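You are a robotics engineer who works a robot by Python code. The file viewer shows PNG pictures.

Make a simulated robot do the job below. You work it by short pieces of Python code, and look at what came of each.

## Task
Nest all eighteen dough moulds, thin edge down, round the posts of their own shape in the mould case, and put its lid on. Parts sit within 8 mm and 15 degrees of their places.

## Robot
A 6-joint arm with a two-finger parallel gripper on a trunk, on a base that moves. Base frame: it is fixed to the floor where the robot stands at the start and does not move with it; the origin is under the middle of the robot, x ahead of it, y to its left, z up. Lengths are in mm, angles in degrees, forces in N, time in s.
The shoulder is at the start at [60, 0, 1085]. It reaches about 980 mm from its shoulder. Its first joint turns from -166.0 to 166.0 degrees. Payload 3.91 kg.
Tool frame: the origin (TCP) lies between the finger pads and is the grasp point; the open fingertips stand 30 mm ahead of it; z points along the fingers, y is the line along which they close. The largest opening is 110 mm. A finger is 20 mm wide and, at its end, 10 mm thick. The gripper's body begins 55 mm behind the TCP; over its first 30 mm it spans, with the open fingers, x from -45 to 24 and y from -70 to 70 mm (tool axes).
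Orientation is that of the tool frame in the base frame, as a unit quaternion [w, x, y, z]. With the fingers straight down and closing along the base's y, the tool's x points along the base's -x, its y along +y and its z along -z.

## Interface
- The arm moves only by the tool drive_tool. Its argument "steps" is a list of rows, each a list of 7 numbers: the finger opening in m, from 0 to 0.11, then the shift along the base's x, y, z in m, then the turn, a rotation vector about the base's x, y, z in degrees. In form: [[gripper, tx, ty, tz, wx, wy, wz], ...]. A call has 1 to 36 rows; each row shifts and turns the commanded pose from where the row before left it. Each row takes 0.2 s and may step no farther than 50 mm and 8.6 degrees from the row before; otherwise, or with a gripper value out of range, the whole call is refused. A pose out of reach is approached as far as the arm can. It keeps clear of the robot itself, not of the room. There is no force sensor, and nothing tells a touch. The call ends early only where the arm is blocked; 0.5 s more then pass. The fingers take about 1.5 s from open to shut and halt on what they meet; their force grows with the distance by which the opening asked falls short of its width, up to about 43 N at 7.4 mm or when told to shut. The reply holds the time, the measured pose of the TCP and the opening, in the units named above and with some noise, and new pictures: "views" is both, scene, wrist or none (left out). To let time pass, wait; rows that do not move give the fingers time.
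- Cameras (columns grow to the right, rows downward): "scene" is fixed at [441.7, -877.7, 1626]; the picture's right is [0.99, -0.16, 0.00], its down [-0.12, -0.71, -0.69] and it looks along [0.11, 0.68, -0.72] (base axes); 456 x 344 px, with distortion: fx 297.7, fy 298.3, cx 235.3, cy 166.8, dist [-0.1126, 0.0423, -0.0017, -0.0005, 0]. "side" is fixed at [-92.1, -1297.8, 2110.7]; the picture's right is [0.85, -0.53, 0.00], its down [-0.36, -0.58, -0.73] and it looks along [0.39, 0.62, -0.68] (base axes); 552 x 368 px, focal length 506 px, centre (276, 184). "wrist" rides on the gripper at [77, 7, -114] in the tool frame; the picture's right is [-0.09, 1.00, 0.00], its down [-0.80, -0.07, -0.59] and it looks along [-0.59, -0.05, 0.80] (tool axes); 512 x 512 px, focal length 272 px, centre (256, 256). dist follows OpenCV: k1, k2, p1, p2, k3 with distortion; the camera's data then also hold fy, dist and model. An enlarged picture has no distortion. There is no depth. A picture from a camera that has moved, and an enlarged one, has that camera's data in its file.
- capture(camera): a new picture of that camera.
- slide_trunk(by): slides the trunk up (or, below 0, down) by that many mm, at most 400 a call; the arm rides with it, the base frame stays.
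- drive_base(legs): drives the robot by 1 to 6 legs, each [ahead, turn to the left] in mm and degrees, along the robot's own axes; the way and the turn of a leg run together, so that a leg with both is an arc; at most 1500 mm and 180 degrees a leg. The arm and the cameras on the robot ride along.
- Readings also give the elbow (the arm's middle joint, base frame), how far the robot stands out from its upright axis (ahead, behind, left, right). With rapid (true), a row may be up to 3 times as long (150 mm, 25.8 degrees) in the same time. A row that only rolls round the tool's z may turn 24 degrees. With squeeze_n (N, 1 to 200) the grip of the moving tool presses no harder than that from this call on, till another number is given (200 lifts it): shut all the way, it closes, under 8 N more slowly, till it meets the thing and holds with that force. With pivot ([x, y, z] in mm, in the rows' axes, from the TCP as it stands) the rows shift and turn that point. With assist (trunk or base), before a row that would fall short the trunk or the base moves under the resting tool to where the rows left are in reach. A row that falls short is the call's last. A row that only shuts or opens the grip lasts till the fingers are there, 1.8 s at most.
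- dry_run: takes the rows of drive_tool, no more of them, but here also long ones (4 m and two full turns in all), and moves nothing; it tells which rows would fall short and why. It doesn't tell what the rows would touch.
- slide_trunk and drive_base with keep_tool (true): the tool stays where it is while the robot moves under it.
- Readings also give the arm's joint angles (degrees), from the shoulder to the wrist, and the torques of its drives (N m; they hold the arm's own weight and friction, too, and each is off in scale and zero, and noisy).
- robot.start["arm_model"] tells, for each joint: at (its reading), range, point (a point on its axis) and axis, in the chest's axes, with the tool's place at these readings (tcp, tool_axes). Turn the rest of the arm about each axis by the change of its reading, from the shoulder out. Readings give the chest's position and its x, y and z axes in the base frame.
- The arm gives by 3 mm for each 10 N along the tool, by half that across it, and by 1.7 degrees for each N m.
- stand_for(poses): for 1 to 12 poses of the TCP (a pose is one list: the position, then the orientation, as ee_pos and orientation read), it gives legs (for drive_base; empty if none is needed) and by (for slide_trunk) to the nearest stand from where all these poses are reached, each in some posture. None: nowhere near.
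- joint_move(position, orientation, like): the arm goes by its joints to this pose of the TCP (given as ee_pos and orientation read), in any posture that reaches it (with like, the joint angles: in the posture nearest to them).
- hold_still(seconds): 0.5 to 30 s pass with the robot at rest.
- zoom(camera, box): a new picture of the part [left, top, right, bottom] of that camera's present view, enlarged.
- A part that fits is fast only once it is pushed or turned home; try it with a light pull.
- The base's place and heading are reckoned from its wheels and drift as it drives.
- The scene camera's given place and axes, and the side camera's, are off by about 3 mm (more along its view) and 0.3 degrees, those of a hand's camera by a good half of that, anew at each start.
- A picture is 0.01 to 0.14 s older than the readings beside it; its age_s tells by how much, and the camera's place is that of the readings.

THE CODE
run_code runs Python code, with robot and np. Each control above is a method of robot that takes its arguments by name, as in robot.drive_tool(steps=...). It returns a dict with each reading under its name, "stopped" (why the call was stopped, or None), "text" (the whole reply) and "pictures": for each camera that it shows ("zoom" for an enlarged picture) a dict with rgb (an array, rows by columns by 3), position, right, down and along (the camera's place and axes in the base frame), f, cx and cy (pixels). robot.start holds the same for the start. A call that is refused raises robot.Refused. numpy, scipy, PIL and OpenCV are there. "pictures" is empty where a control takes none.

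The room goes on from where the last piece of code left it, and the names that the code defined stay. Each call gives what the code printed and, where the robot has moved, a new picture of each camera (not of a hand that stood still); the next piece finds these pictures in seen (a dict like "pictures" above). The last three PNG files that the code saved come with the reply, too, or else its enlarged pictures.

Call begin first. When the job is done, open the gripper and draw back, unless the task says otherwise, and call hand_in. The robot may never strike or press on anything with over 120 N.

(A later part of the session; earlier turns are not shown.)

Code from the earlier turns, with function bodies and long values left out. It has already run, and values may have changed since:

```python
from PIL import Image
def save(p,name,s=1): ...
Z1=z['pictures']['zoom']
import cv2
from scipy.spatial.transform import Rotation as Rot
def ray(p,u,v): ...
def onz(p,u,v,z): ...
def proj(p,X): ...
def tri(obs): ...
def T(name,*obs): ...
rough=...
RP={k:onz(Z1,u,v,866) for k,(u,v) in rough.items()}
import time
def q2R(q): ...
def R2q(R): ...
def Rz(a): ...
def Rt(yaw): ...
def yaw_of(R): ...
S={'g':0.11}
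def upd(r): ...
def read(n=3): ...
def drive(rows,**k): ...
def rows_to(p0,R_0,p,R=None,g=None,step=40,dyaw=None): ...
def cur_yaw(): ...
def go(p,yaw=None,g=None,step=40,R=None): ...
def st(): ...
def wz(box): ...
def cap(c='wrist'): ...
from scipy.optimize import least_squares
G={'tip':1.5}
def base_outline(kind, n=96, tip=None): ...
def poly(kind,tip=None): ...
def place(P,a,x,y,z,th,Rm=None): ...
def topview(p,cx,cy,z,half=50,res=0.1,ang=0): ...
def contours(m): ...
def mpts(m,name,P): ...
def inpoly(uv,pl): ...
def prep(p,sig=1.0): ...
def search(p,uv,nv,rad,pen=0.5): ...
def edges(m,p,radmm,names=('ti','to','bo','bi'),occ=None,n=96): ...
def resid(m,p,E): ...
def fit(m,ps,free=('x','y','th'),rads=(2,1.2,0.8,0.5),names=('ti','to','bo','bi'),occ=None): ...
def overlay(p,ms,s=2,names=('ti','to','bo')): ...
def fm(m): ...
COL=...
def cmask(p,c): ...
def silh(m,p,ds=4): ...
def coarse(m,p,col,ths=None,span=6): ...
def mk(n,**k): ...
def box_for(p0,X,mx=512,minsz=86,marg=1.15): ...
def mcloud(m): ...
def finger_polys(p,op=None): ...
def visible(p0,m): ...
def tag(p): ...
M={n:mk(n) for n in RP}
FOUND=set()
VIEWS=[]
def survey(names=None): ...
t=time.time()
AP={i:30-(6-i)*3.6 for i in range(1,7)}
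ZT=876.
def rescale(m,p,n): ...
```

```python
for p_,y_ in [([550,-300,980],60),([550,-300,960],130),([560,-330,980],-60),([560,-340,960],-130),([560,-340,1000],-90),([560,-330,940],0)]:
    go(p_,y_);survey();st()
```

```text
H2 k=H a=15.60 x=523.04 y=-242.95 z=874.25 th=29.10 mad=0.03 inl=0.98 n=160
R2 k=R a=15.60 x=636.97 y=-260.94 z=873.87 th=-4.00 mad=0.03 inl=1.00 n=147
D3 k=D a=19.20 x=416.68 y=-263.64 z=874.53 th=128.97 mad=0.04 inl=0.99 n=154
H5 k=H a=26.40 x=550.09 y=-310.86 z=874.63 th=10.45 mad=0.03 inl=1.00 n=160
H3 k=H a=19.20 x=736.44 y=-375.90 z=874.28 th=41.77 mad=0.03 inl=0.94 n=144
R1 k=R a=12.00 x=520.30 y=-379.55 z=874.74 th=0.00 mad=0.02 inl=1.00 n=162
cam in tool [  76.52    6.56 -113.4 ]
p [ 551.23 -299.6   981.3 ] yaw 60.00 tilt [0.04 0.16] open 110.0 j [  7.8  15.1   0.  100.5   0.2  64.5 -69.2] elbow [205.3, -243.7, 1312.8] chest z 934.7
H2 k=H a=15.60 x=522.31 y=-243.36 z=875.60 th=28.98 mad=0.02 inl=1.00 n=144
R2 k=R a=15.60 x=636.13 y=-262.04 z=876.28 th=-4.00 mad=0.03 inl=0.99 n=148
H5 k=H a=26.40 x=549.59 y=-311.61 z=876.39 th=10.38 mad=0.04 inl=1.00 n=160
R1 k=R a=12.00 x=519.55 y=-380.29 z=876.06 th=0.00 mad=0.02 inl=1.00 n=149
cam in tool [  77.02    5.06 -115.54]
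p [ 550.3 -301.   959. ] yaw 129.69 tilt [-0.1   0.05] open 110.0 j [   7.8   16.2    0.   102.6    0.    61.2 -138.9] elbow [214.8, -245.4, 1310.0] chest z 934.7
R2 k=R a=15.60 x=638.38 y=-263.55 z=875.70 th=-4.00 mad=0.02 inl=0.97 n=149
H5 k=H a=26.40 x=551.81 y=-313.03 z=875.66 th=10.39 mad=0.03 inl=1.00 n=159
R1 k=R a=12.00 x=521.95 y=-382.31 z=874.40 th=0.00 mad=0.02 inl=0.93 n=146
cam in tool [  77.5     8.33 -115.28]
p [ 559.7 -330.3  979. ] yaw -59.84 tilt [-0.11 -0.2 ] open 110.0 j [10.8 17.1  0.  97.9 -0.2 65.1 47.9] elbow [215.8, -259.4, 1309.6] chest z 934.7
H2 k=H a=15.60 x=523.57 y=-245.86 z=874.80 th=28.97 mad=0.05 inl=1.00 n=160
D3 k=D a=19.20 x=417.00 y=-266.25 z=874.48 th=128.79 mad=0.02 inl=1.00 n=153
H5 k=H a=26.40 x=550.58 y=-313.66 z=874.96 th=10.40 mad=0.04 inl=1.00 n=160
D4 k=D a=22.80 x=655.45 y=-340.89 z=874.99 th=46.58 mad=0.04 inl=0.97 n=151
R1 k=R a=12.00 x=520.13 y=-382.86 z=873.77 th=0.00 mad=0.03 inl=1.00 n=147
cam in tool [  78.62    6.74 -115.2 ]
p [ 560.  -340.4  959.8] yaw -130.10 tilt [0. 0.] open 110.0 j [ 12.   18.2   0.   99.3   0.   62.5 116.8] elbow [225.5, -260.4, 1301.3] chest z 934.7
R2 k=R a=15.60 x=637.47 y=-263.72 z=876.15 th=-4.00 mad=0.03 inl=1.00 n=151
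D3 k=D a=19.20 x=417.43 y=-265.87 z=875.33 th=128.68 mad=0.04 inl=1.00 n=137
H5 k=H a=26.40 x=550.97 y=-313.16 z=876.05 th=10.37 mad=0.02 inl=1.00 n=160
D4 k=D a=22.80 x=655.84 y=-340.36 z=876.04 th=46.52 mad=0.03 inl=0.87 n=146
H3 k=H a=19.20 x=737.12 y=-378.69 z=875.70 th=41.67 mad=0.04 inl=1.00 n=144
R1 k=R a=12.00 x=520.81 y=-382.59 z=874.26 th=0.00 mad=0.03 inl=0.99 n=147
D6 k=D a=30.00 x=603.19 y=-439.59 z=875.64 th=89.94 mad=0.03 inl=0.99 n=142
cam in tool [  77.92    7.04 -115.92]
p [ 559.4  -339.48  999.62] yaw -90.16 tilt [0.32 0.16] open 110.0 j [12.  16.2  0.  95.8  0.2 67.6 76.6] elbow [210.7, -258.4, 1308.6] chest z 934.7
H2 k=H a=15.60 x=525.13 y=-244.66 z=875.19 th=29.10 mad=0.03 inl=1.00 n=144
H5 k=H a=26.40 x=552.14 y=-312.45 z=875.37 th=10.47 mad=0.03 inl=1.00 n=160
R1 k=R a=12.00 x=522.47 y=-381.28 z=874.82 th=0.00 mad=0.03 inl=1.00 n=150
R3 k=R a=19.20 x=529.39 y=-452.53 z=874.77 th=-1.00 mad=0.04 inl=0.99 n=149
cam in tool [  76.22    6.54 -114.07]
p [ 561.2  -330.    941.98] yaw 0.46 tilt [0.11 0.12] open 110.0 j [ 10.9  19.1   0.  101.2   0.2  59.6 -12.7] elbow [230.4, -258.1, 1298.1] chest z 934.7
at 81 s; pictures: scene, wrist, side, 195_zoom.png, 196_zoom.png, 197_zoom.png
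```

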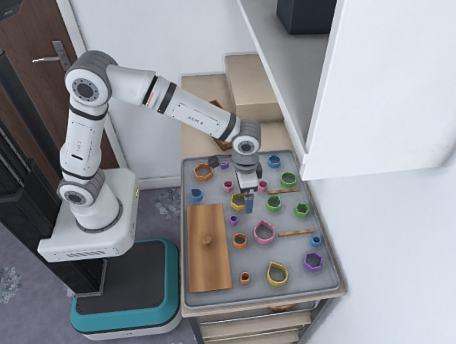

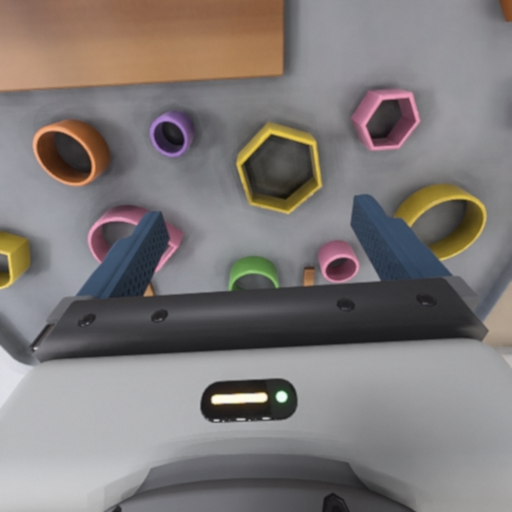

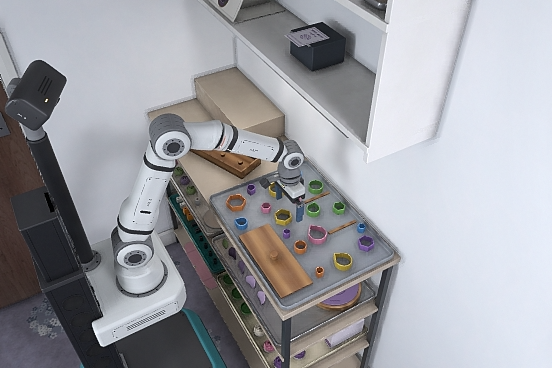

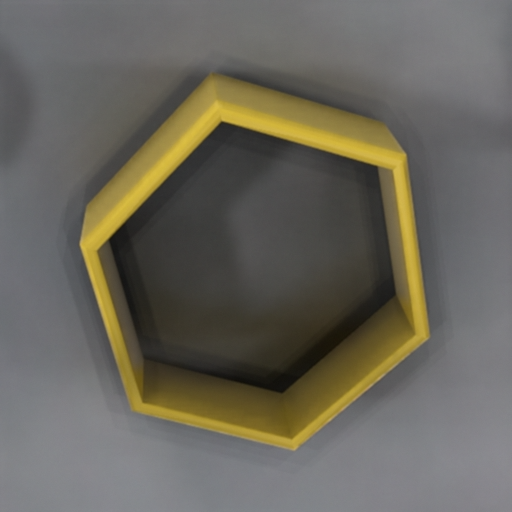

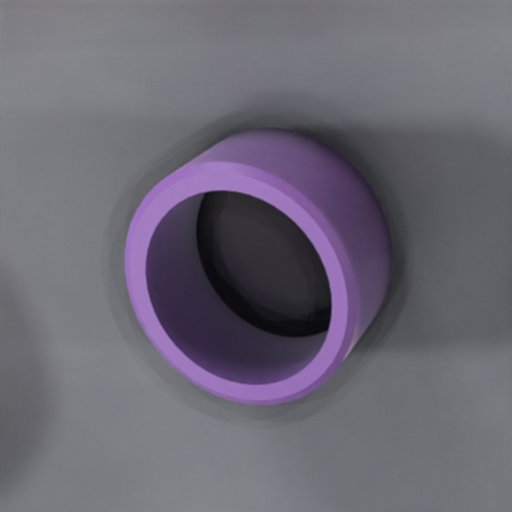

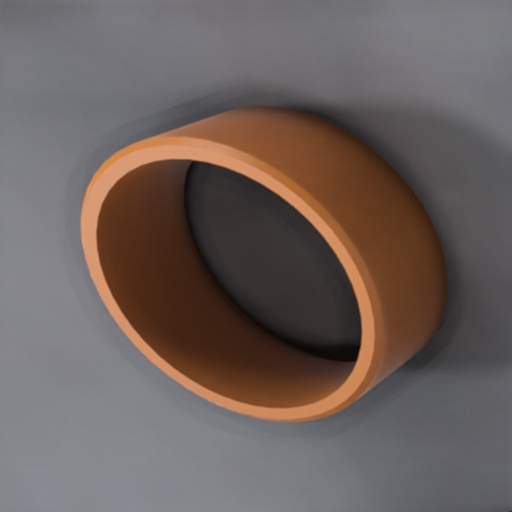

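```python
def CR(p): return np.c_[p['right'],p['down'],p['along']]
def orth(A): U,_,Vt=np.linalg.svd(A);return U@Vt
for v in VIEWS:
    p=v['p0'];Rm=p['tR'].T@orth(CR(p));v['Rm']=Rm
RM0=orth(np.mean([v['Rm'] for v in VIEWS],0));TM0=np.mean([v['p0']['tR'].T@(v['p0']['position']-v['p0']['tp']) for v in VIEWS],0)
print(TM0,RM0);print(np.array([Rot.from_matrix(RM0.T@v['Rm']).as_rotvec(degrees=True) for v in VIEWS]).std(0))
OBS=[(i,n,p,edges(v['fits'][n],p,0.4,('ti','to'),n=36)) for i,v in enumerate(VIEWS) for n,p in v['pics'].items() if v['fits'][n]['inl']>0.85]
names=sorted(M)
def bundle(mode,pv=False):
    def unpack(x):
        g=dict(z=x[6],a6=x[7],st=x[8],w=x[9],c=x[10]);ms={n:{'k':n[0],'a':g['a6']-(6-int(n[1]))*g['st'],'w':g['w'],'c':g['c'],'z':g['z'],'x':x[11+3*i],'y':x[12+3*i],'th':x[13+3*i] if n[0]!='R' else 0} for i,n in enumerate(names)}
        return g,ms
    def f(x):
        g,ms=unpack(x);dR=Rot.from_rotvec(x[3:6],degrees=True).as_matrix();out=[]
        for i,n,p,E in OBS:
            if mode=='cam': Rtool=orth(CR(p))@RM0.T;pos=p['position']+Rtool@x[:3]
            elif mode=='mix': Rtool=orth(CR(p))@RM0.T;pos=p['tp']+Rtool@(TM0+x[:3])
            if pv: pos=pos+x[65+3*i:68+3*i]
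            A=Rtool@dR@RM0;q={'position':pos,'right':A[:,0],'down':A[:,1],'along':A[:,2],'f':p['f'],'cx':p['cx'],'cy':p['cy']}
            m=ms[n]
            if n[0]=='R': m={**m,'th':VIEWS[i]['fits'][n]['th']}
            out.append(resid(m,q,E))
        if pv: out.append(x[65:]*0.15)
        return np.concatenate(out)
    x0=np.r_[np.zeros(6),876,30,3.6,2.4,.6,np.ravel([[M[n]['x'],M[n]['y'],M[n]['th']] for n in names]),np.zeros(3*len(VIEWS) if pv else 0)]
    r=least_squares(f,x0,loss='soft_l1',f_scale=0.2,max_nfev=12)
    print(mode,pv,'mad',np.median(np.abs(r.fun)),r.x[:11])
    if pv: print(r.x[65:].reshape(-1,3).T, r.x[65:].reshape(-1,3).std(0))
    return r.x,unpack(r.x)
t=time.time()
bA=bundle('cam');bB=bundle('mix');print(time.time()-t)
```

```text
[  76.98    6.86 -115.07] [[-0.09 -0.8  -0.59]
 [ 1.   -0.07 -0.05]
 [-0.   -0.59  0.8 ]]
[0.08 0.07 0.06]
cam False mad 0.1928614992766488 [  1.82  -0.24   6.8    0.11  -0.23   0.01 869.62  30.08   3.62   2.45   0.94]
mix False mad 0.19724754546918394 [  1.97  -0.89   1.5    0.07  -0.17  -0.06 875.39  29.96   3.59   2.44   0.96]
12.49278736114502
at 81 s; pictures: none, as the robot has not moved
```

```python
bA=bundle('cam',True);bB=bundle('mix',True)
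```

```text
cam True mad 0.04036137687624272 [  0.86  -0.14  -0.13   0.06  -0.06  -0.07 875.87  30.1    3.61   2.46   0.94]
[[ 0.47  0.09  1.11 -0.11  0.46  0.62 -0.03  1.08  0.92 -0.11  0.43  0.54 -0.42]
 [ 0.48  0.34 -0.29 -0.26 -0.21  0.58 -0.27 -0.32  0.08  0.84  1.14  0.8   0.87]
 [-0.49 -0.22 -0.28 -0.35 -0.14  0.19 -0.45  1.13 -0.63  0.19  0.76 -0.02  0.44]] [0.46 0.51 0.5 ]
mix True mad 0.05970030655593228 [  0.81  -0.36  -0.13   0.03  -0.    -0.08 875.85  30.08   3.61   2.47   0.97]
[[ 0.15 -0.12  1.13  0.67  1.03  0.58  0.4   1.22  2.2   0.77  1.12  0.71  0.24]
 [-0.61  1.11 -0.55  0.   -0.13  0.67  0.19 -0.09  0.97  1.79  2.04  1.32  0.53]
 [ 0.34 -0.89 -0.63  0.15  0.23  0.56  0.85 -0.74 -0.47  0.13  0.75  0.5  -0.63]] [0.57 0.82 0.58]
at 81 s; pictures: none, as the robot has not moved
```

```python
x,(g,ms)=bA
AP={i:30.08-(6-i)*3.61 for i in range(1,7)};G.update(w=2.46,c=0.94);ZT=875.9
DT=np.array([0.83,-0.25,0]);DR=Rot.from_rotvec([0.05,-0.04,-0.07],degrees=True).as_matrix();TM=TM0+DT;RM=DR@RM0
for n in M: M[n]={'k':n[0],'a':AP[int(n[1])],'x':float(ms[n]['x']-0.4),'y':float(ms[n]['y']-0.3),'z':ZT,'th':float(ms[n]['th'])};print(n,fm(M[n]))
def cal(p):
    # corrected camera: orientation from camera data, place = mean of the two readings
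    Rtool=orth(CR(p))@RM0.T;A=Rtool@RM
    t1=p['position']-Rtool@TM0;t=0.6*t1+0.4*S['p']
    p=dict(p);p.update(position=t+Rtool@TM,right=A[:,0],down=A[:,1],along=A[:,2],tp=t,tR=Rtool,op=S['r']['opening']);return p
def capw(): return cal(cap())
def zoomw(p0,X,marg=1.25): return cal(wz(box_for(p0,np.asarray(X,float),marg=marg)))
go([530,-150,1000],0);go([535,100,1000],23.6);read();st()
C0=capw();save(C0,'a.png',2)
POST0={'H':[566,12,872],'D':[532,89,872],'R':[498,166,872]}
cube=np.array([[a,b,c] for a in(-1,1) for b in(-1,1) for c in(-1,1)])
PV=[{k:zoomw(C0,np.array(v)+cube*15) for k,v in POST0.items()}]
Image.fromarray(np.hstack([PV[0][k]['rgb'] for k in 'HDR'])).save('b.png')
```

```text
H6 k=H a=30.08 x=447.59 y=-168.74 z=875.90 th=39.33
D2 k=D a=15.64 x=525.76 y=-137.20 z=875.90 th=234.68
R6 k=R a=30.08 x=605.29 y=-186.81 z=875.90 th=0.00
R4 k=R a=22.86 x=704.01 y=-155.14 z=875.90 th=0.00
R5 k=R a=26.47 x=729.60 y=-248.26 z=875.90 th=0.00
H2 k=H a=15.64 x=523.62 y=-244.41 z=875.90 th=29.07
R2 k=R a=15.64 x=637.28 y=-262.50 z=875.90 th=0.00
D3 k=D a=19.25 x=417.30 y=-265.02 z=875.90 th=128.91
H5 k=H a=26.47 x=550.76 y=-312.16 z=875.90 th=10.47
D4 k=D a=22.86 x=655.74 y=-339.19 z=875.90 th=46.77
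H3 k=H a=19.25 x=736.97 y=-377.16 z=875.90 th=41.79
R1 k=R a=12.03 x=520.96 y=-380.86 z=875.90 th=0.00
R3 k=R a=19.25 x=527.89 y=-452.01 z=875.90 th=0.00
D6 k=D a=30.08 x=603.11 y=-438.47 z=875.90 th=90.03
H1 k=H a=12.03 x=744.04 y=-490.50 z=875.90 th=24.71
H4 k=H a=22.86 x=715.74 y=-549.74 z=875.90 th=5.05
D1 k=D a=12.03 x=523.20 y=-564.31 z=875.90 th=218.82
D5 k=D a=26.47 x=609.41 y=-570.54 z=875.90 th=106.74
p [534.6   99.3  997.83] yaw 23.54 tilt [0.04 0.36] open 110.0 j [-35.7  25.2   0.   82.7   0.3  71.9  10.8] elbow [236.0, -105.4, 1283.7] chest z 934.7
at 86 s; pictures: scene, wrist, side, a.png, b.png
```

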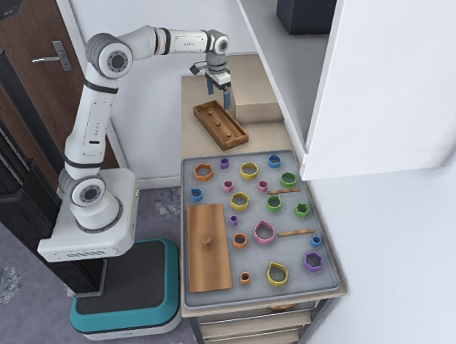

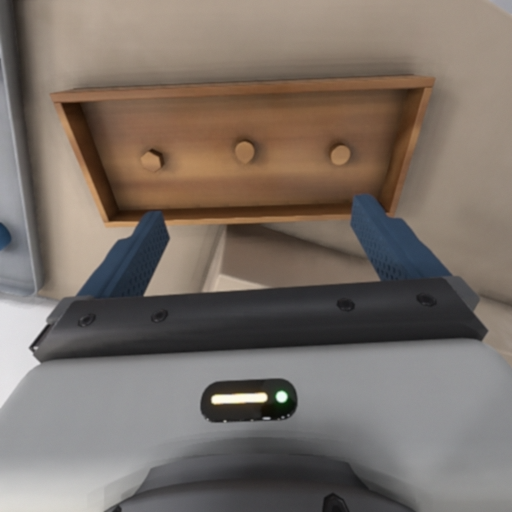

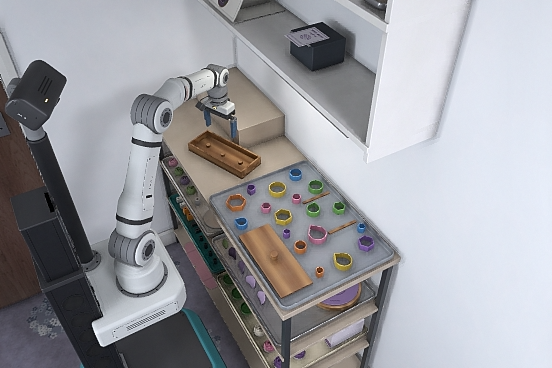

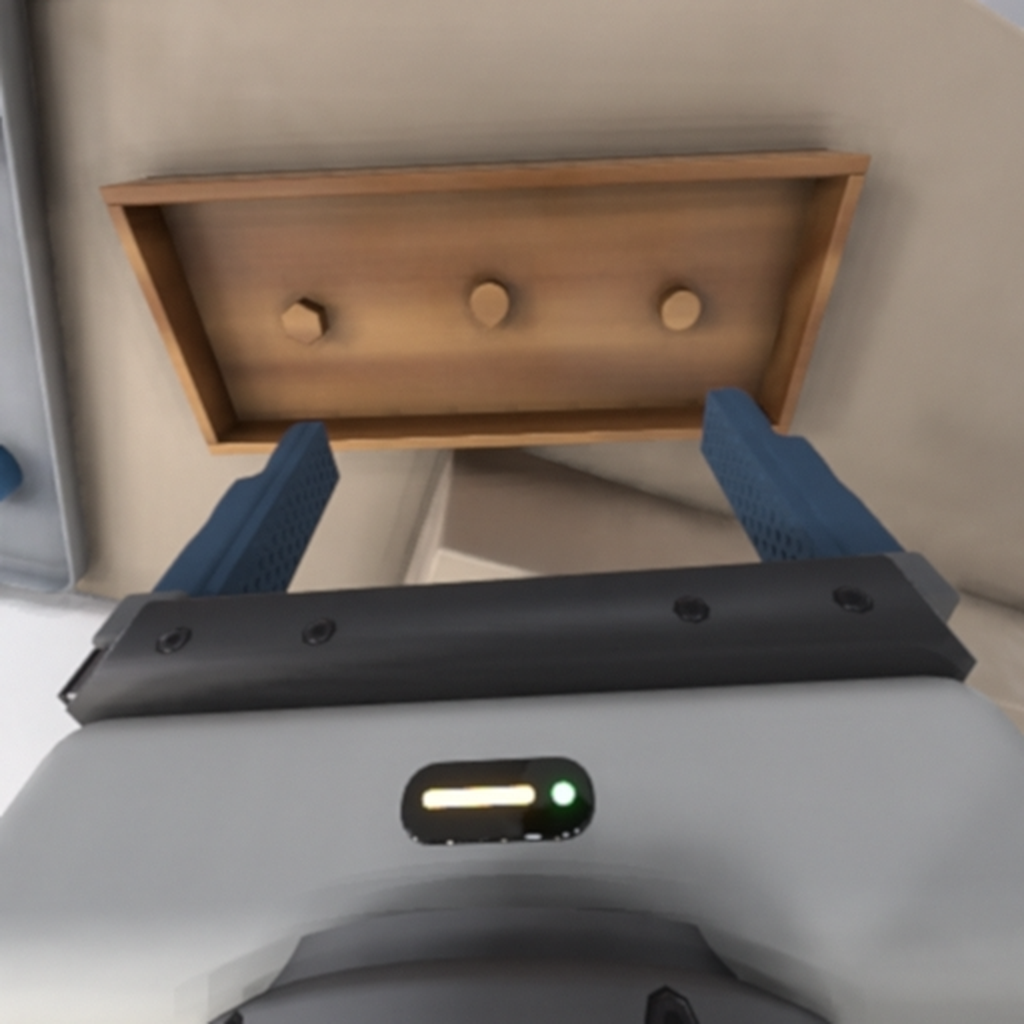

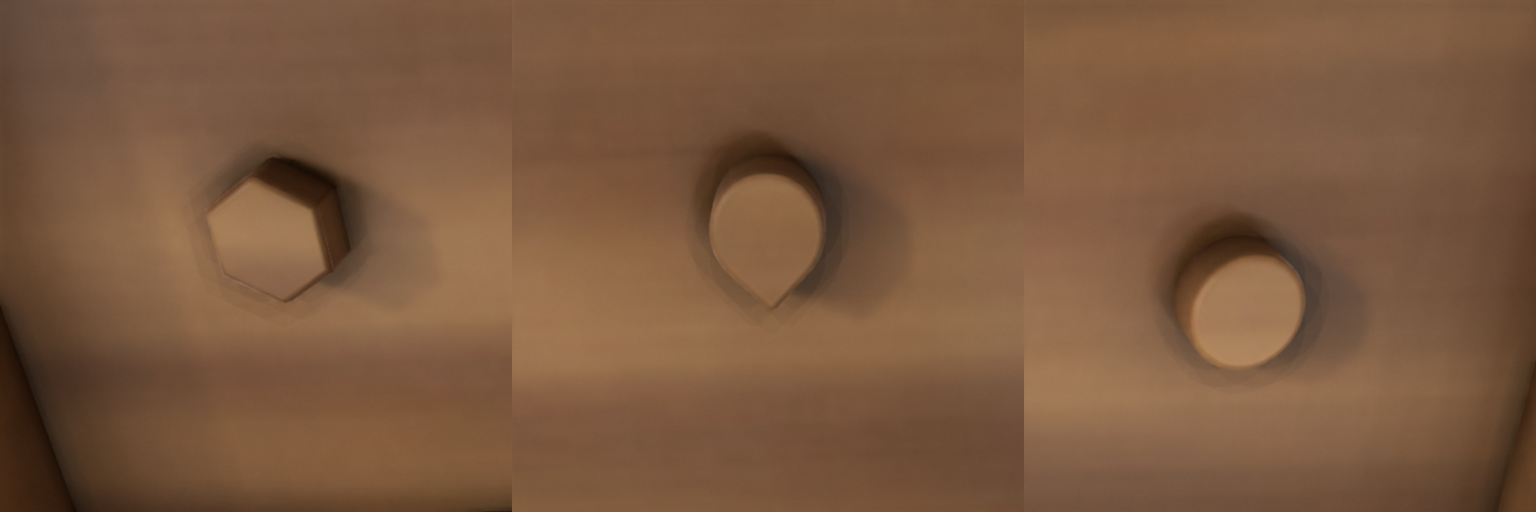

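```python
CV=[C0]
for p_,y_ in [([575,0,990],23.6),([480,170,990],23.6),([490,60,970],23.6)]:
    go(p_,y_);read();C=capw();CV.append(C);PV.append({k:zoomw(C,np.array(v)+cube*15) for k,v in POST0.items()})
Image.fromarray(np.vstack([np.hstack([pv[k]['rgb'] for k in 'HDR']) for pv in PV[1:]])).save('b.png')
Image.fromarray(np.vstack([cv2.resize(c['rgb'][:300],None,fx=2,fy=2,interpolation=cv2.INTER_CUBIC) for c in CV[1:]])).save('a.png')
```

```text
at 94 s; pictures: scene, wrist, side, b.png, a.png
```

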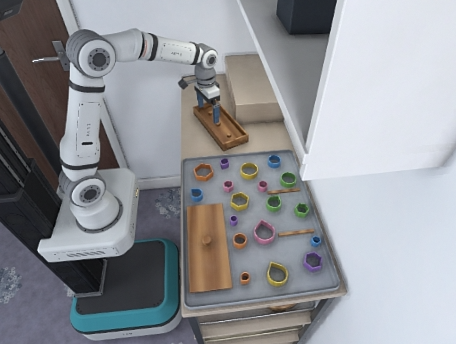

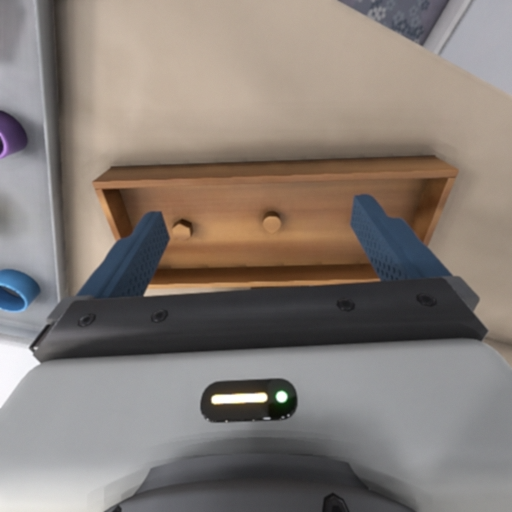

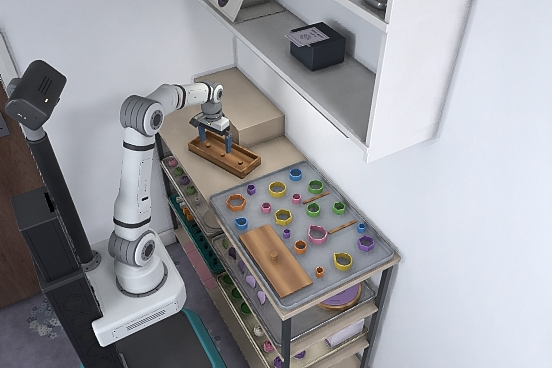

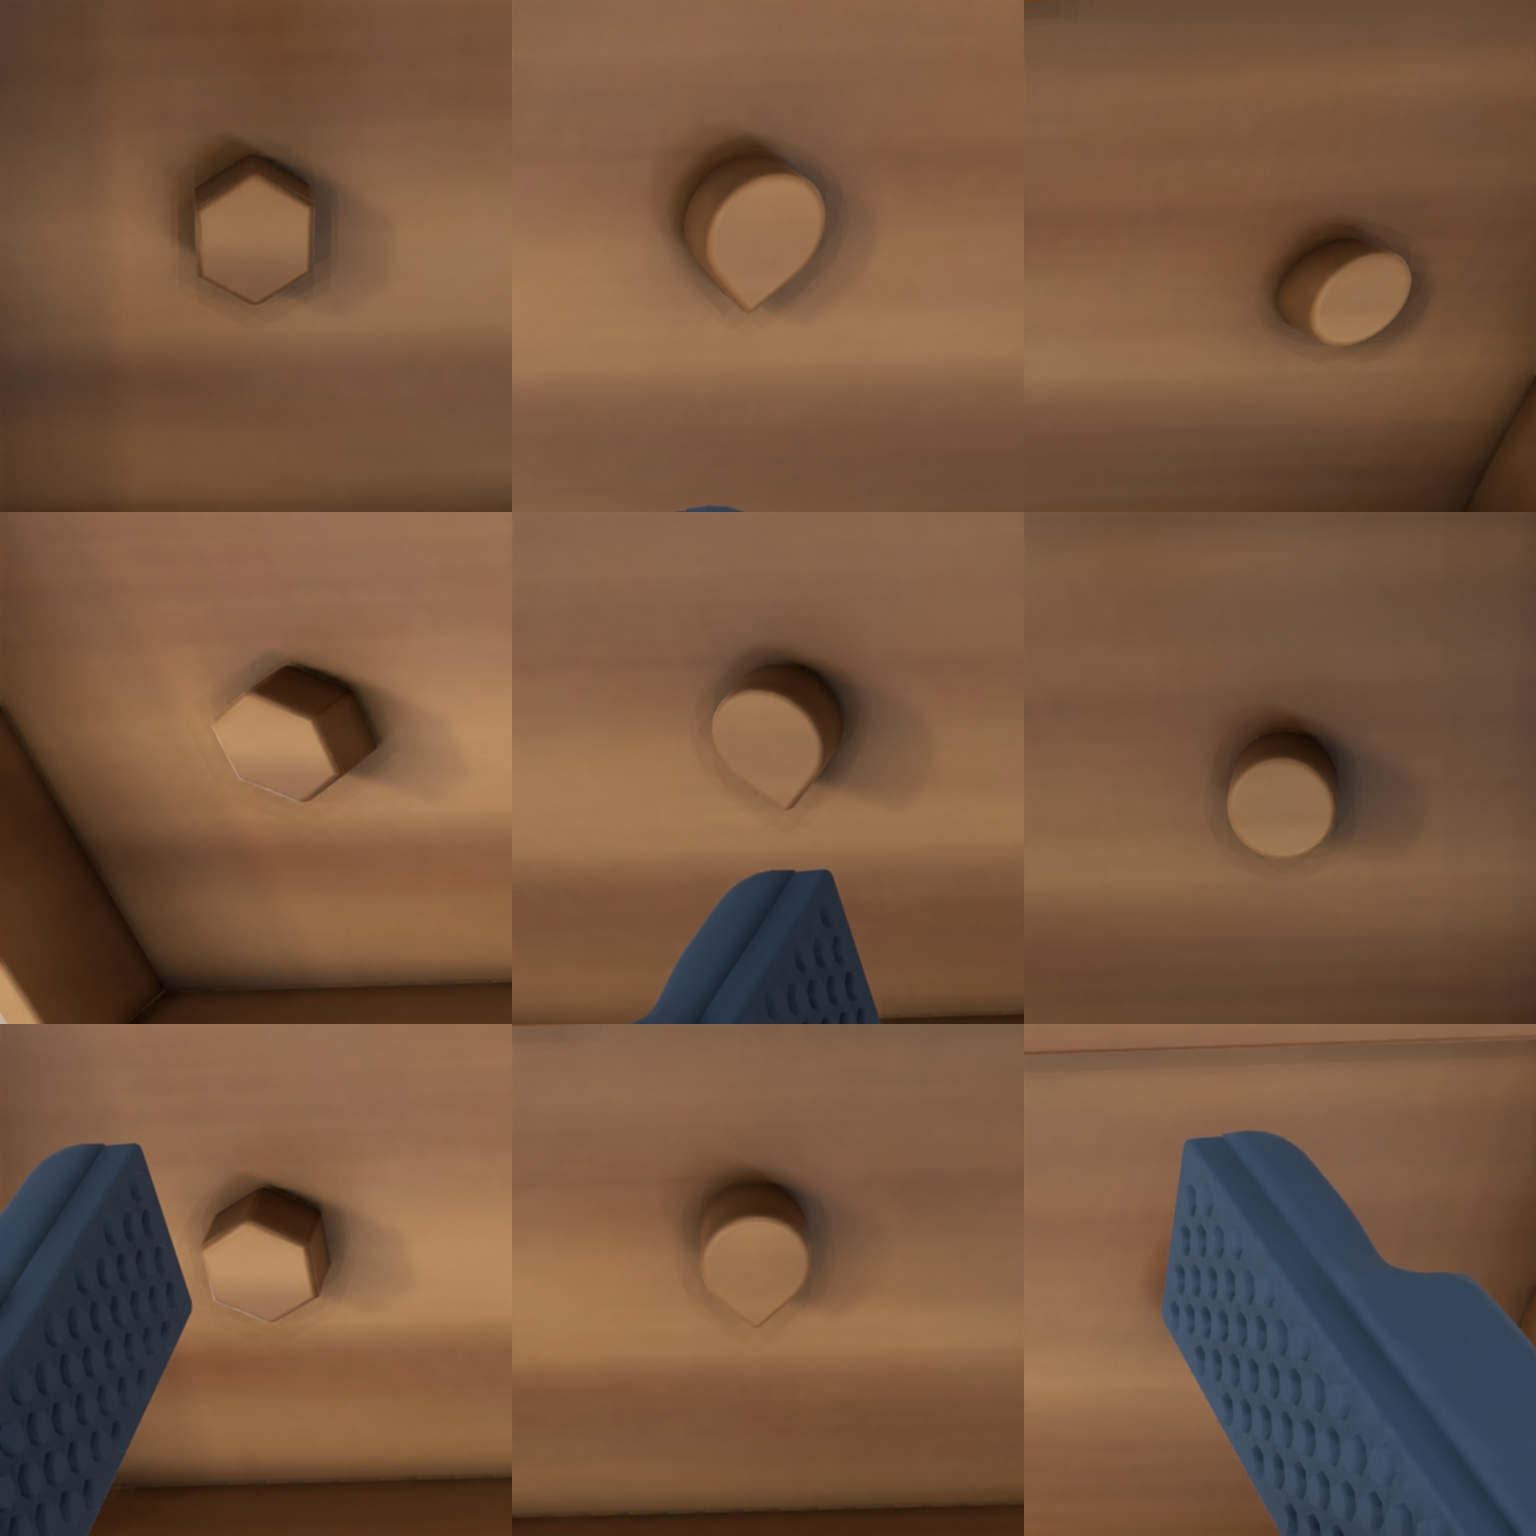

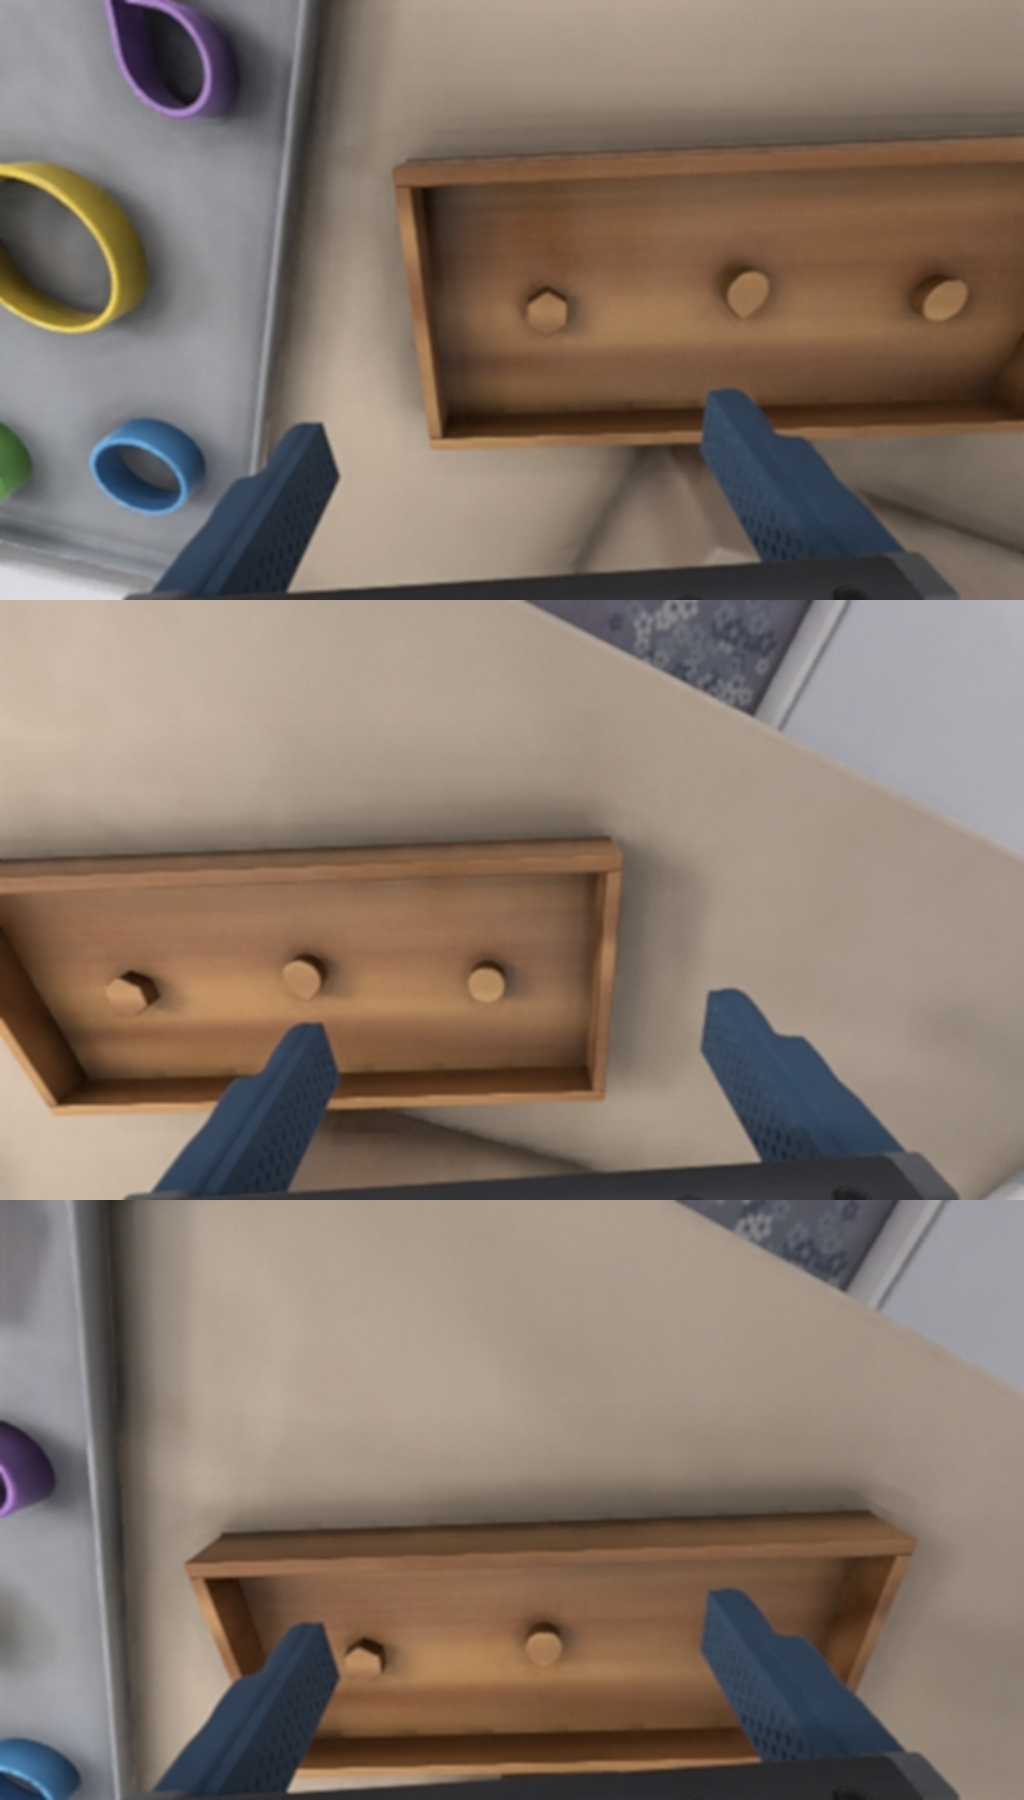

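```python
def T1(name,*obs):
    X,r=tri(obs);print(name,X,r);return X
pH=T1('H',(PV[0]['H'],268,239),(PV[1]['H'],255,239),(PV[2]['H'],275,751-512),(PV[3]['H'],260,1273-1024))
T1('Hv',(PV[0]['H'],285,301),(PV[1]['H'],255,304),(PV[2]['H'],302,802-512),(PV[3]['H'],271,1322-1024))
pD=T1('Dtip',(PV[0]['D'],772-512,306),(PV[1]['D'],749-512,310),(PV[2]['D'],787-512,808-512),(PV[3]['D'],756-512,1326-1024))
pR=T1('R',(PV[0]['R'],1247-1024,310),(PV[1]['R'],1362-1024,298),(PV[2]['R'],1281-1024,807-512))
T1('Hbase',(PV[0]['H'],335,190),(PV[1]['H'],311,186),(PV[2]['H'],352,686-512),(PV[3]['H'],319,1211-1024))
cA=T('cA near -y',(CV[0],101,188),(CV[1],393,170),(CV[3],187,1564-1200))
cB=T('cB near +y',(CV[0],870,156),(CV[2],622,851-600),(CV[3],916,1542-1200))
cC=T('cC far +y',(CV[0],790,432),(CV[2],603,1099-600))
cD=T('cD far -y',(CV[0],212,453),(CV[1],432,448),(CV[2],54,1113-600))
T('inner A',(CV[0],122,205),(CV[1],410,186),(CV[3],204,1577-1200))
T('floor far -y',(CV[0],236,421),(CV[1],448,418),(CV[2],89,1080-600))
T('bottom A',(CV[0],148,176),(CV[1],409,159),(CV[3],223,1533-1200))
T('box corner',(CV[0],440,548),(CV[1],712,550))
print(np.linalg.norm(cB-cA),np.linalg.norm(cC-cD),np.linalg.norm(cD-cA),np.linalg.norm(cC-cB),np.degrees(np.arctan2(*(cB-cA)[1::-1])),np.degrees(np.arctan2(*(pR-pH)[1::-1])),(cA+cB+cC+cD)/4,(pH+pR)/2)
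```

```text
H [563.59  11.8  871.53] [0.33, 0.44, 0.63, 1.19]
Hv [572.25  15.01 871.18] [0.37, 0.25, 0.91, 1.26]
Dtip [538.98  91.27 871.45] [0.18, 0.35, 1.05, 1.36]
R [504.53 167.14 871.65] [0.71, 0.35, 0.65]
Hbase [556.46  17.93 860.72] [0.81, 0.49, 1.73, 1.44]
cA near -y [531.28 -58.47 884.91] [0.54, 0.64, 0.62]
cB near +y [434.31 198.3  885.2 ] [0.47, 2.36, 1.97]
cC far +y [535.63 236.89 886.87] [0.2, 0.2]
cD far -y [634.92 -20.12 883.38] [0.46, 0.45, 0.91]
inner A [534.27 -51.73 885.57] [0.79, 0.82, 0.67]
floor far -y [628.37 -16.71 861.02] [0.84, 1.16, 1.07]
bottom A [529.83 -58.17 853.47] [0.5, 0.68, 0.44]
box corner [607.17  92.87 945.23] [0.8, 0.8]
274.47946545027537 275.5419127790959 110.51471526562251 108.42514297588725 110.6884555532721 110.81519114012048 [534.03  89.15 885.09] [534.06  89.47 871.59]
at 94 s; pictures: none, as the robot has not moved
```

```python
CA=20.75;uA=np.array([np.cos(np.radians(CA)),np.sin(np.radians(CA))]);uL=np.array([-uA[1],uA[0]]);CC=np.array([534.05,89.3])
POST={}
for k,c,vs in [('H',CC-83*uL,[0,1,2,3]),('D',CC-6.3*uA,[0,1,2,3]),('R',CC+83*uL,[0,1,2])]:
    for i in vs:
        m={'k':k,'a':8.42,'w':0.6,'c':0.6,'h':12.,'bo':0.,'x':float(c[0]),'y':float(c[1]),'z':871.5,'th':CA}
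        p=PV[i][k];best=None
        for dx in(-1,0,1):
            for dy in(-1,0,1):
                mm=fit({**m,'x':m['x']+dx,'y':m['y']+dy},[p],names=('ti',),rads=(1,.6,.4))
                if best is None or mm['n']*mm['inl']>best['n']*best['inl']: best=mm
        mm=fit(best,[p],free=('x','y','th','a'),names=('ti',),rads=(.5,.4));print(k,i,fm(mm));POST.setdefault(k,[]).append(mm)
Image.fromarray(np.vstack([np.hstack([overlay(PV[i][k],[POST[k][i]],2)[250:750,250:850] for k in 'HDR']) for i in (0,2)])).save('a.png')
out=[]
for v in VIEWS:
    for n,p in v['pics'].items():
        m=v['fits'][n]
        if m['inl']<0.95: continue
        d=p['position']-[m['x'],m['y'],m['z']];ang=np.degrees(np.arctan2(np.hypot(*d[:2]),d[2]))
        if ang<20: continue
        m=fit({**m,'a':AP[int(n[1])]},[p],free=('x','y','z','th'),names=('ti','to'),rads=(.5,))
        try: m=fit({**m,'bo':0.},[p],free=('h',),names=('bo',),rads=(1.5,.8,.5));out.append((ang,m['h'],m['mad']))
        except Exception as e: pass
print(np.array(sorted(out)).T)
```

```text
H 0 k=H a=8.28 w=0.60 c=0.60 h=12.00 bo=0.00 x=564.04 y=11.99 z=871.50 th=21.86 mad=0.04 inl=0.90 n=92
H 1 k=H a=8.28 w=0.60 c=0.60 h=12.00 bo=0.00 x=563.43 y=11.72 z=871.50 th=20.73 mad=0.05 inl=0.85 n=96
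H 2 k=H a=8.40 w=0.60 c=0.60 h=12.00 bo=0.00 x=562.95 y=12.15 z=871.50 th=21.44 mad=0.06 inl=0.87 n=89
H 3 k=H a=8.31 w=0.60 c=0.60 h=12.00 bo=0.00 x=565.23 y=11.10 z=871.50 th=21.18 mad=0.05 inl=0.88 n=95
D 0 k=D a=8.43 w=0.60 c=0.60 h=12.00 bo=0.00 x=528.85 y=87.57 z=871.50 th=20.73 mad=0.03 inl=0.99 n=87
D 1 k=D a=8.59 w=0.60 c=0.60 h=12.00 bo=0.00 x=528.03 y=87.69 z=871.50 th=20.83 mad=0.05 inl=0.84 n=86
D 2 k=D a=8.55 w=0.60 c=0.60 h=12.00 bo=0.00 x=527.46 y=87.52 z=871.50 th=21.42 mad=0.05 inl=0.83 n=95
D 3 k=D a=8.49 w=0.60 c=0.60 h=12.00 bo=0.00 x=529.94 y=86.87 z=871.50 th=21.32 mad=0.04 inl=1.00 n=92
R 0 k=R a=8.52 w=0.60 c=0.60 h=12.00 bo=0.00 x=505.66 y=167.07 z=871.50 th=20.75 mad=0.10 inl=0.71 n=92
R 1 k=R a=8.80 w=0.60 c=0.60 h=12.00 bo=0.00 x=504.72 y=167.82 z=871.50 th=20.75 mad=0.05 inl=0.86 n=81
R 2 k=R a=8.63 w=0.60 c=0.60 h=12.00 bo=0.00 x=504.14 y=167.01 z=871.50 th=20.75 mad=0.05 inl=0.88 n=95
[[20.68 20.77 21.41 21.48 24.72 24.97 25.69 26.3  26.55 26.79 28.08 28.68 28.78 28.88 29.65 29.92 31.02 31.41 31.72 32.65 34.28 34.49 35.33 35.72 36.8  36.86
  37.09 38.06 38.36 39.36 40.79 40.98 44.82 44.88 45.26 48.28 49.35]
 [20.02 21.94 22.09 22.04 22.   22.   21.79 21.73 21.94 21.92 22.3  22.01 21.98 21.95 21.88 21.97 22.08 22.02 22.09 21.88 22.16 22.11 21.9  22.09 22.13 22.09
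  22.05 22.12 21.92 22.18 21.89 22.02 22.01 22.04 22.18 22.13 22.05]
 [ 0.07  0.01  0.04  0.02  0.04  0.03  0.02  0.03  0.01  0.02  0.02  0.02  0.02  0.03  0.18  0.02  0.02  0.02  0.02  0.02  0.02  0.01  0.04  0.02  0.02  0.01
   0.03  0.02  0.01  0.02  0.08  0.02  0.02  0.02  0.02  0.04  0.04]]
at 94 s; pictures: a.png
```

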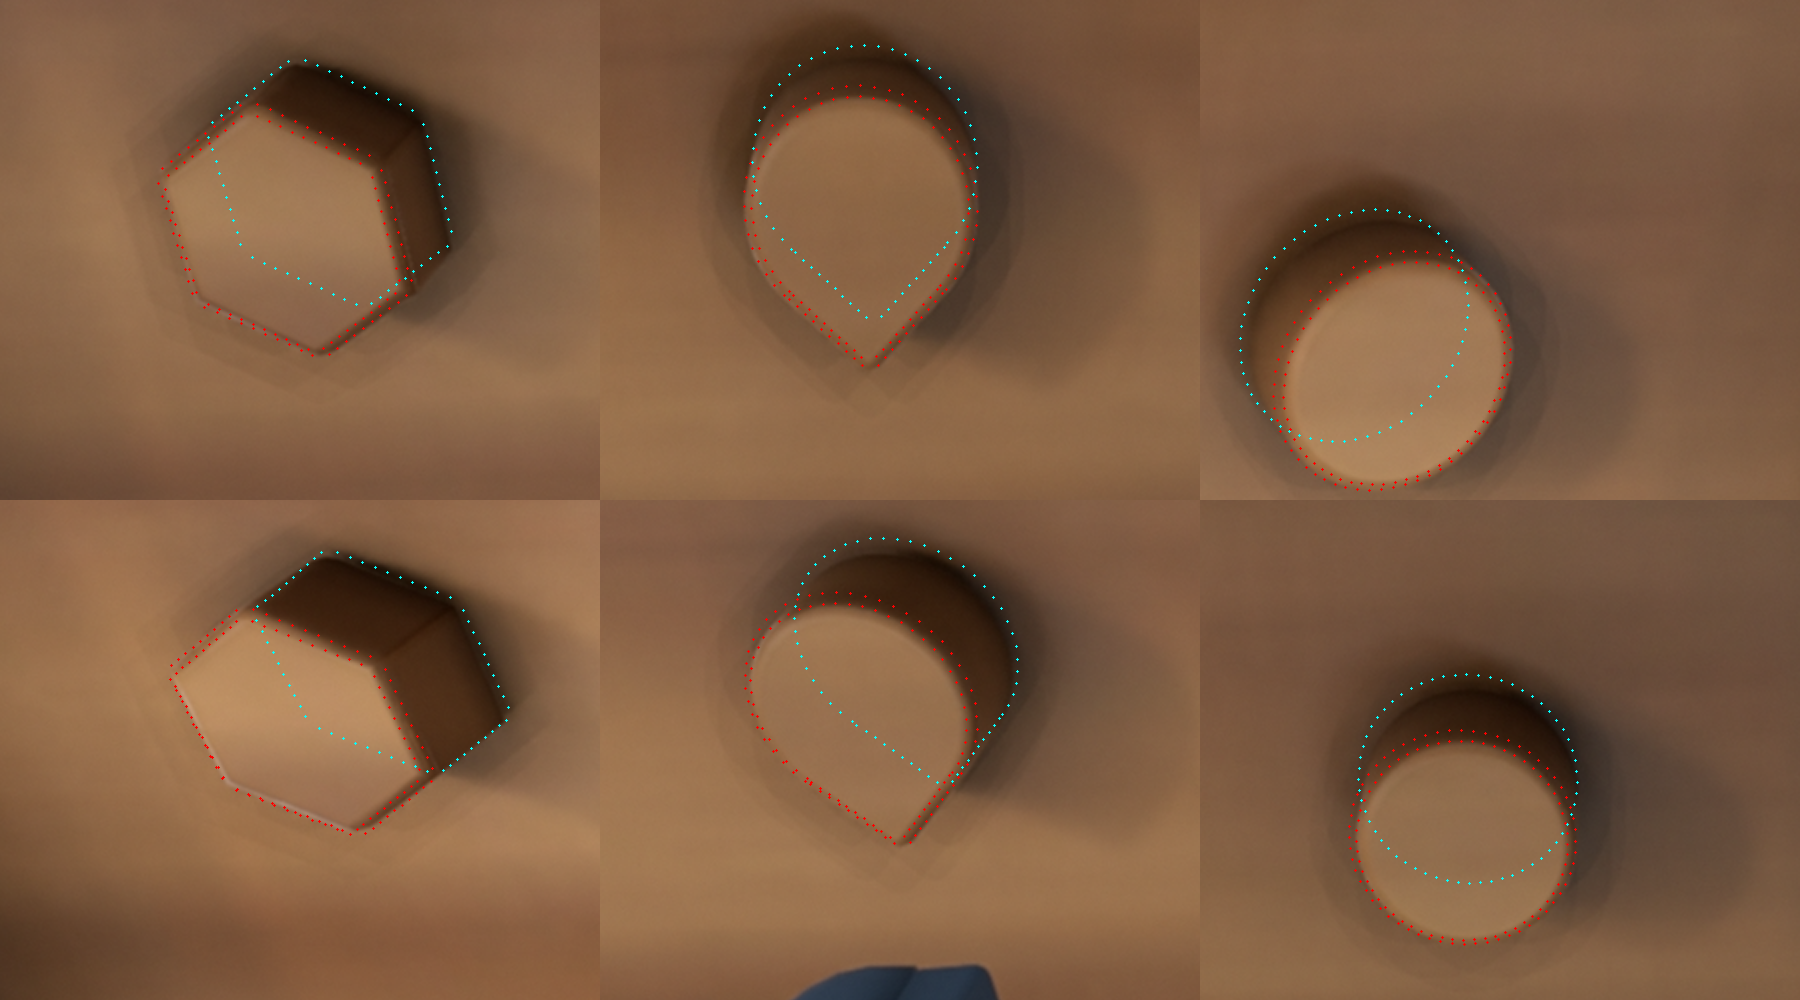

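```python
G.update(h=22.,bo=0.)
out=[]
for v in VIEWS:
    for n,p in v['pics'].items():
        m=v['fits'][n]
        if m['inl']<0.95: continue
        d=p['position']-[m['x'],m['y'],m['z']];ang=np.degrees(np.arctan2(np.hypot(*d[:2]),d[2]))
        m=fit({**m,'a':AP[int(n[1])]},[p],free=('x','y','z','th'),names=('ti','to'),rads=(.5,))
        try: m=fit({**m,'bi':1.2},[p],free=('bi',),names=('bi',),rads=(1.5,.8,.5));out.append((ang,m['bi'],m['mad']))
        except Exception as e: pass
print(np.array(sorted(out)).T)
def toolcam(p): return {**p,'position':p['tR'].T@(p['position']-p['tp']),'right':p['tR'].T@p['right'],'down':p['tR'].T@p['down'],'along':p['tR'].T@p['along']}
for p,u,v,y in [(PV[3]['H'],138,121,-55),(PV[3]['H'],192,283,-55),(PV[3]['R'],162,116,55),(PV[3]['R'],138,288,55)]:
    q=toolcam(p);o,d=ray(q,u,v);print(onz(q,u,v,30),o+d*(y-o[1])/d[1])
```

```text
[[ 5.51  8.43 10.13 10.68 12.56 13.22 13.22 15.17 16.28 16.61 17.05 18.64 18.98 19.   19.36 19.64 20.68 20.77 21.41 21.48 24.72 24.97 25.69 26.3  26.55 26.79
  28.08 28.68 28.78 28.88 29.65 29.92 31.02 31.41 31.72 32.65 34.28 34.49 35.33 35.72 36.8  36.86 37.09 38.06 38.36 39.36 40.79 40.98 44.82 44.88 49.35]
 [ 2.14  1.99  1.9   1.83  1.7   1.54  1.74  1.5   1.5   1.53  1.58  1.51  1.51  1.51  1.27  1.38  1.45  1.22  1.41  1.38  1.17  1.24  1.15  1.46  1.25  1.16
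   1.27  1.24  1.22  1.21  1.37  1.14  1.31  1.22  0.73  1.33  1.3   1.25  1.3   1.26  1.22  1.26  1.26  1.3   0.3   1.31  1.    1.2   1.21  1.34  1.28]
 [ 0.05  0.07  0.11  0.09  0.11  0.04  0.02  0.07  0.13  0.1   0.19  0.14  0.12  0.18  0.03  0.09  0.1   0.03  0.12  0.1   0.07  0.04  0.02  0.2   0.01  0.04
   0.02  0.03  0.03  0.03  0.02  0.04  0.03  0.03  0.03  0.03  0.04  0.04  0.04  0.08  0.03  0.02  0.1   0.02  0.13  0.02  0.03  0.03  0.03  0.02  0.07]]
[  8.34 -55.84  30.  ] [  9.27 -55.    28.05]
[-10.89 -55.72  30.  ] [ -9.86 -55.    28.33]
[ 8.69 56.73 30.  ] [11.08 55.   24.98]
[-10.25  56.7   30.  ] [-7.27 55.   25.09]
at 94 s; pictures: none, as the robot has not moved
```

```python
G.update(bi=1.23)
ZG=ZT+16.   # TCP height for a grasp
ZTR=965.
def make_occ(p,held=None):
    o=p['tR'].T@(p['position']-p['tp']);op=p['op']
    def occ(X,uv,nm):
        Xt=(X-p['tp'])@p['tR'];d=Xt-o;hit=np.zeros(len(X),bool)
        for lo,hi in [([-12,op/2+0.2,-60],[11.5,op/2+17,31]),([-12,-op/2-17,-60],[11.5,-op/2+0.8,31]),([-46,-75,-90],[26,75,-53])]:
            with np.errstate(all='ignore'): t1=(np.array(lo)-o)/d;t2=(np.array(hi)-o)/d
            tn=np.minimum(t1,t2).max(1);tf=np.maximum(t1,t2).min(1);hit|=(tn<tf)&(tn<1)&(tf>0)
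        if held is not None:
            PL=poly(held['k']);sc=p['f']/np.linalg.norm(X.mean(0)-p['position'])
            hull=cv2.convexHull(proj(p,mcloud(held)).astype('f4'))[:,0]
            out=inpoly(uv,hull)<-0.7*sc
            hole=(inpoly(uv,proj(p,mpts(held,'ti',PL)))>0.7*sc)&(inpoly(uv,proj(p,mpts(held,'bi',PL)))>0.7*sc)
            hit|=~(out|hole)
        return hit
    return occ
def rel(d,rv=(0,0,0),step=40,pause=0,**k):
    d=np.array(d,float);rv=np.array(rv,float);n=int(max(1,np.ceil(np.linalg.norm(d)/step),np.ceil(np.linalg.norm(rv)/8.3)))
    return drive([[S['g'],*(d/n/1000),*(rv/n)]]*n+[[S['g'],0,0,0,0,0,0]]*pause,**k)
def grip(g,**k): S['g']=g;return drive([[g,0,0,0,0,0,0]],**k)
def see(m,col,span=4):
    p0=capw();p=zoomw(p0,mcloud(m),1.3)
    m=coarse(m,p,col,ths=m['th']+(np.arange(-4,4.1,2) if m['k']!='R' else np.zeros(1)),span=span)
    m=fit(m,[p],names=('ti','to'),occ=make_occ(p));m=fit(m,[p],free=('x','y','z','th'),names=('ti','to','bo'),rads=(.5,.4),occ=make_occ(p))
    return m,p
def hover(n,yaw,extra=10):
    m=M[n];g=(2*m['a']+extra)/1000
    if S['p'][2]<ZTR-10: go([S['p'][0],S['p'][1],ZTR])
    go([m['x'],m['y'],ZTR],yaw,g=g);go([m['x'],m['y'],ZG+25],yaw);read(1)
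    mm,p=see(m,COL[n]);print(n,fm(mm));S['seen']=(mm,p);print(' off',np.array([mm['x'],mm['y'],mm['z']])-p['tp'],'yaw',yaw_of(p['tR']),'tilt',np.degrees(p['tR'][:2,2]))
    return mm,p
go([490,60,1000]);go([520,-200,1000],0)
m,p=hover('D1',M['D1']['th']-360);st()
Image.fromarray(overlay(p,[m])).save('a.png')
```

```text
D1 k=D a=12.03 x=523.15 y=-564.43 z=875.80 th=219.28 mad=0.01 inl=1.00 n=188
 off [ -2.31  -2.38 -39.81] yaw -141.097121782788 tilt [ 0.39 -0.29]
p [ 525.3 -562.9  915.6] yaw -140.99 tilt [ 0.26 -0.39] open 34.3 j [ 35.3  28.8   0.   90.2  -0.1  60.5 104.5] elbow [246.4, -357.2, 1268.6] chest z 934.7
at 102 s; pictures: scene, wrist, side, a.png
```

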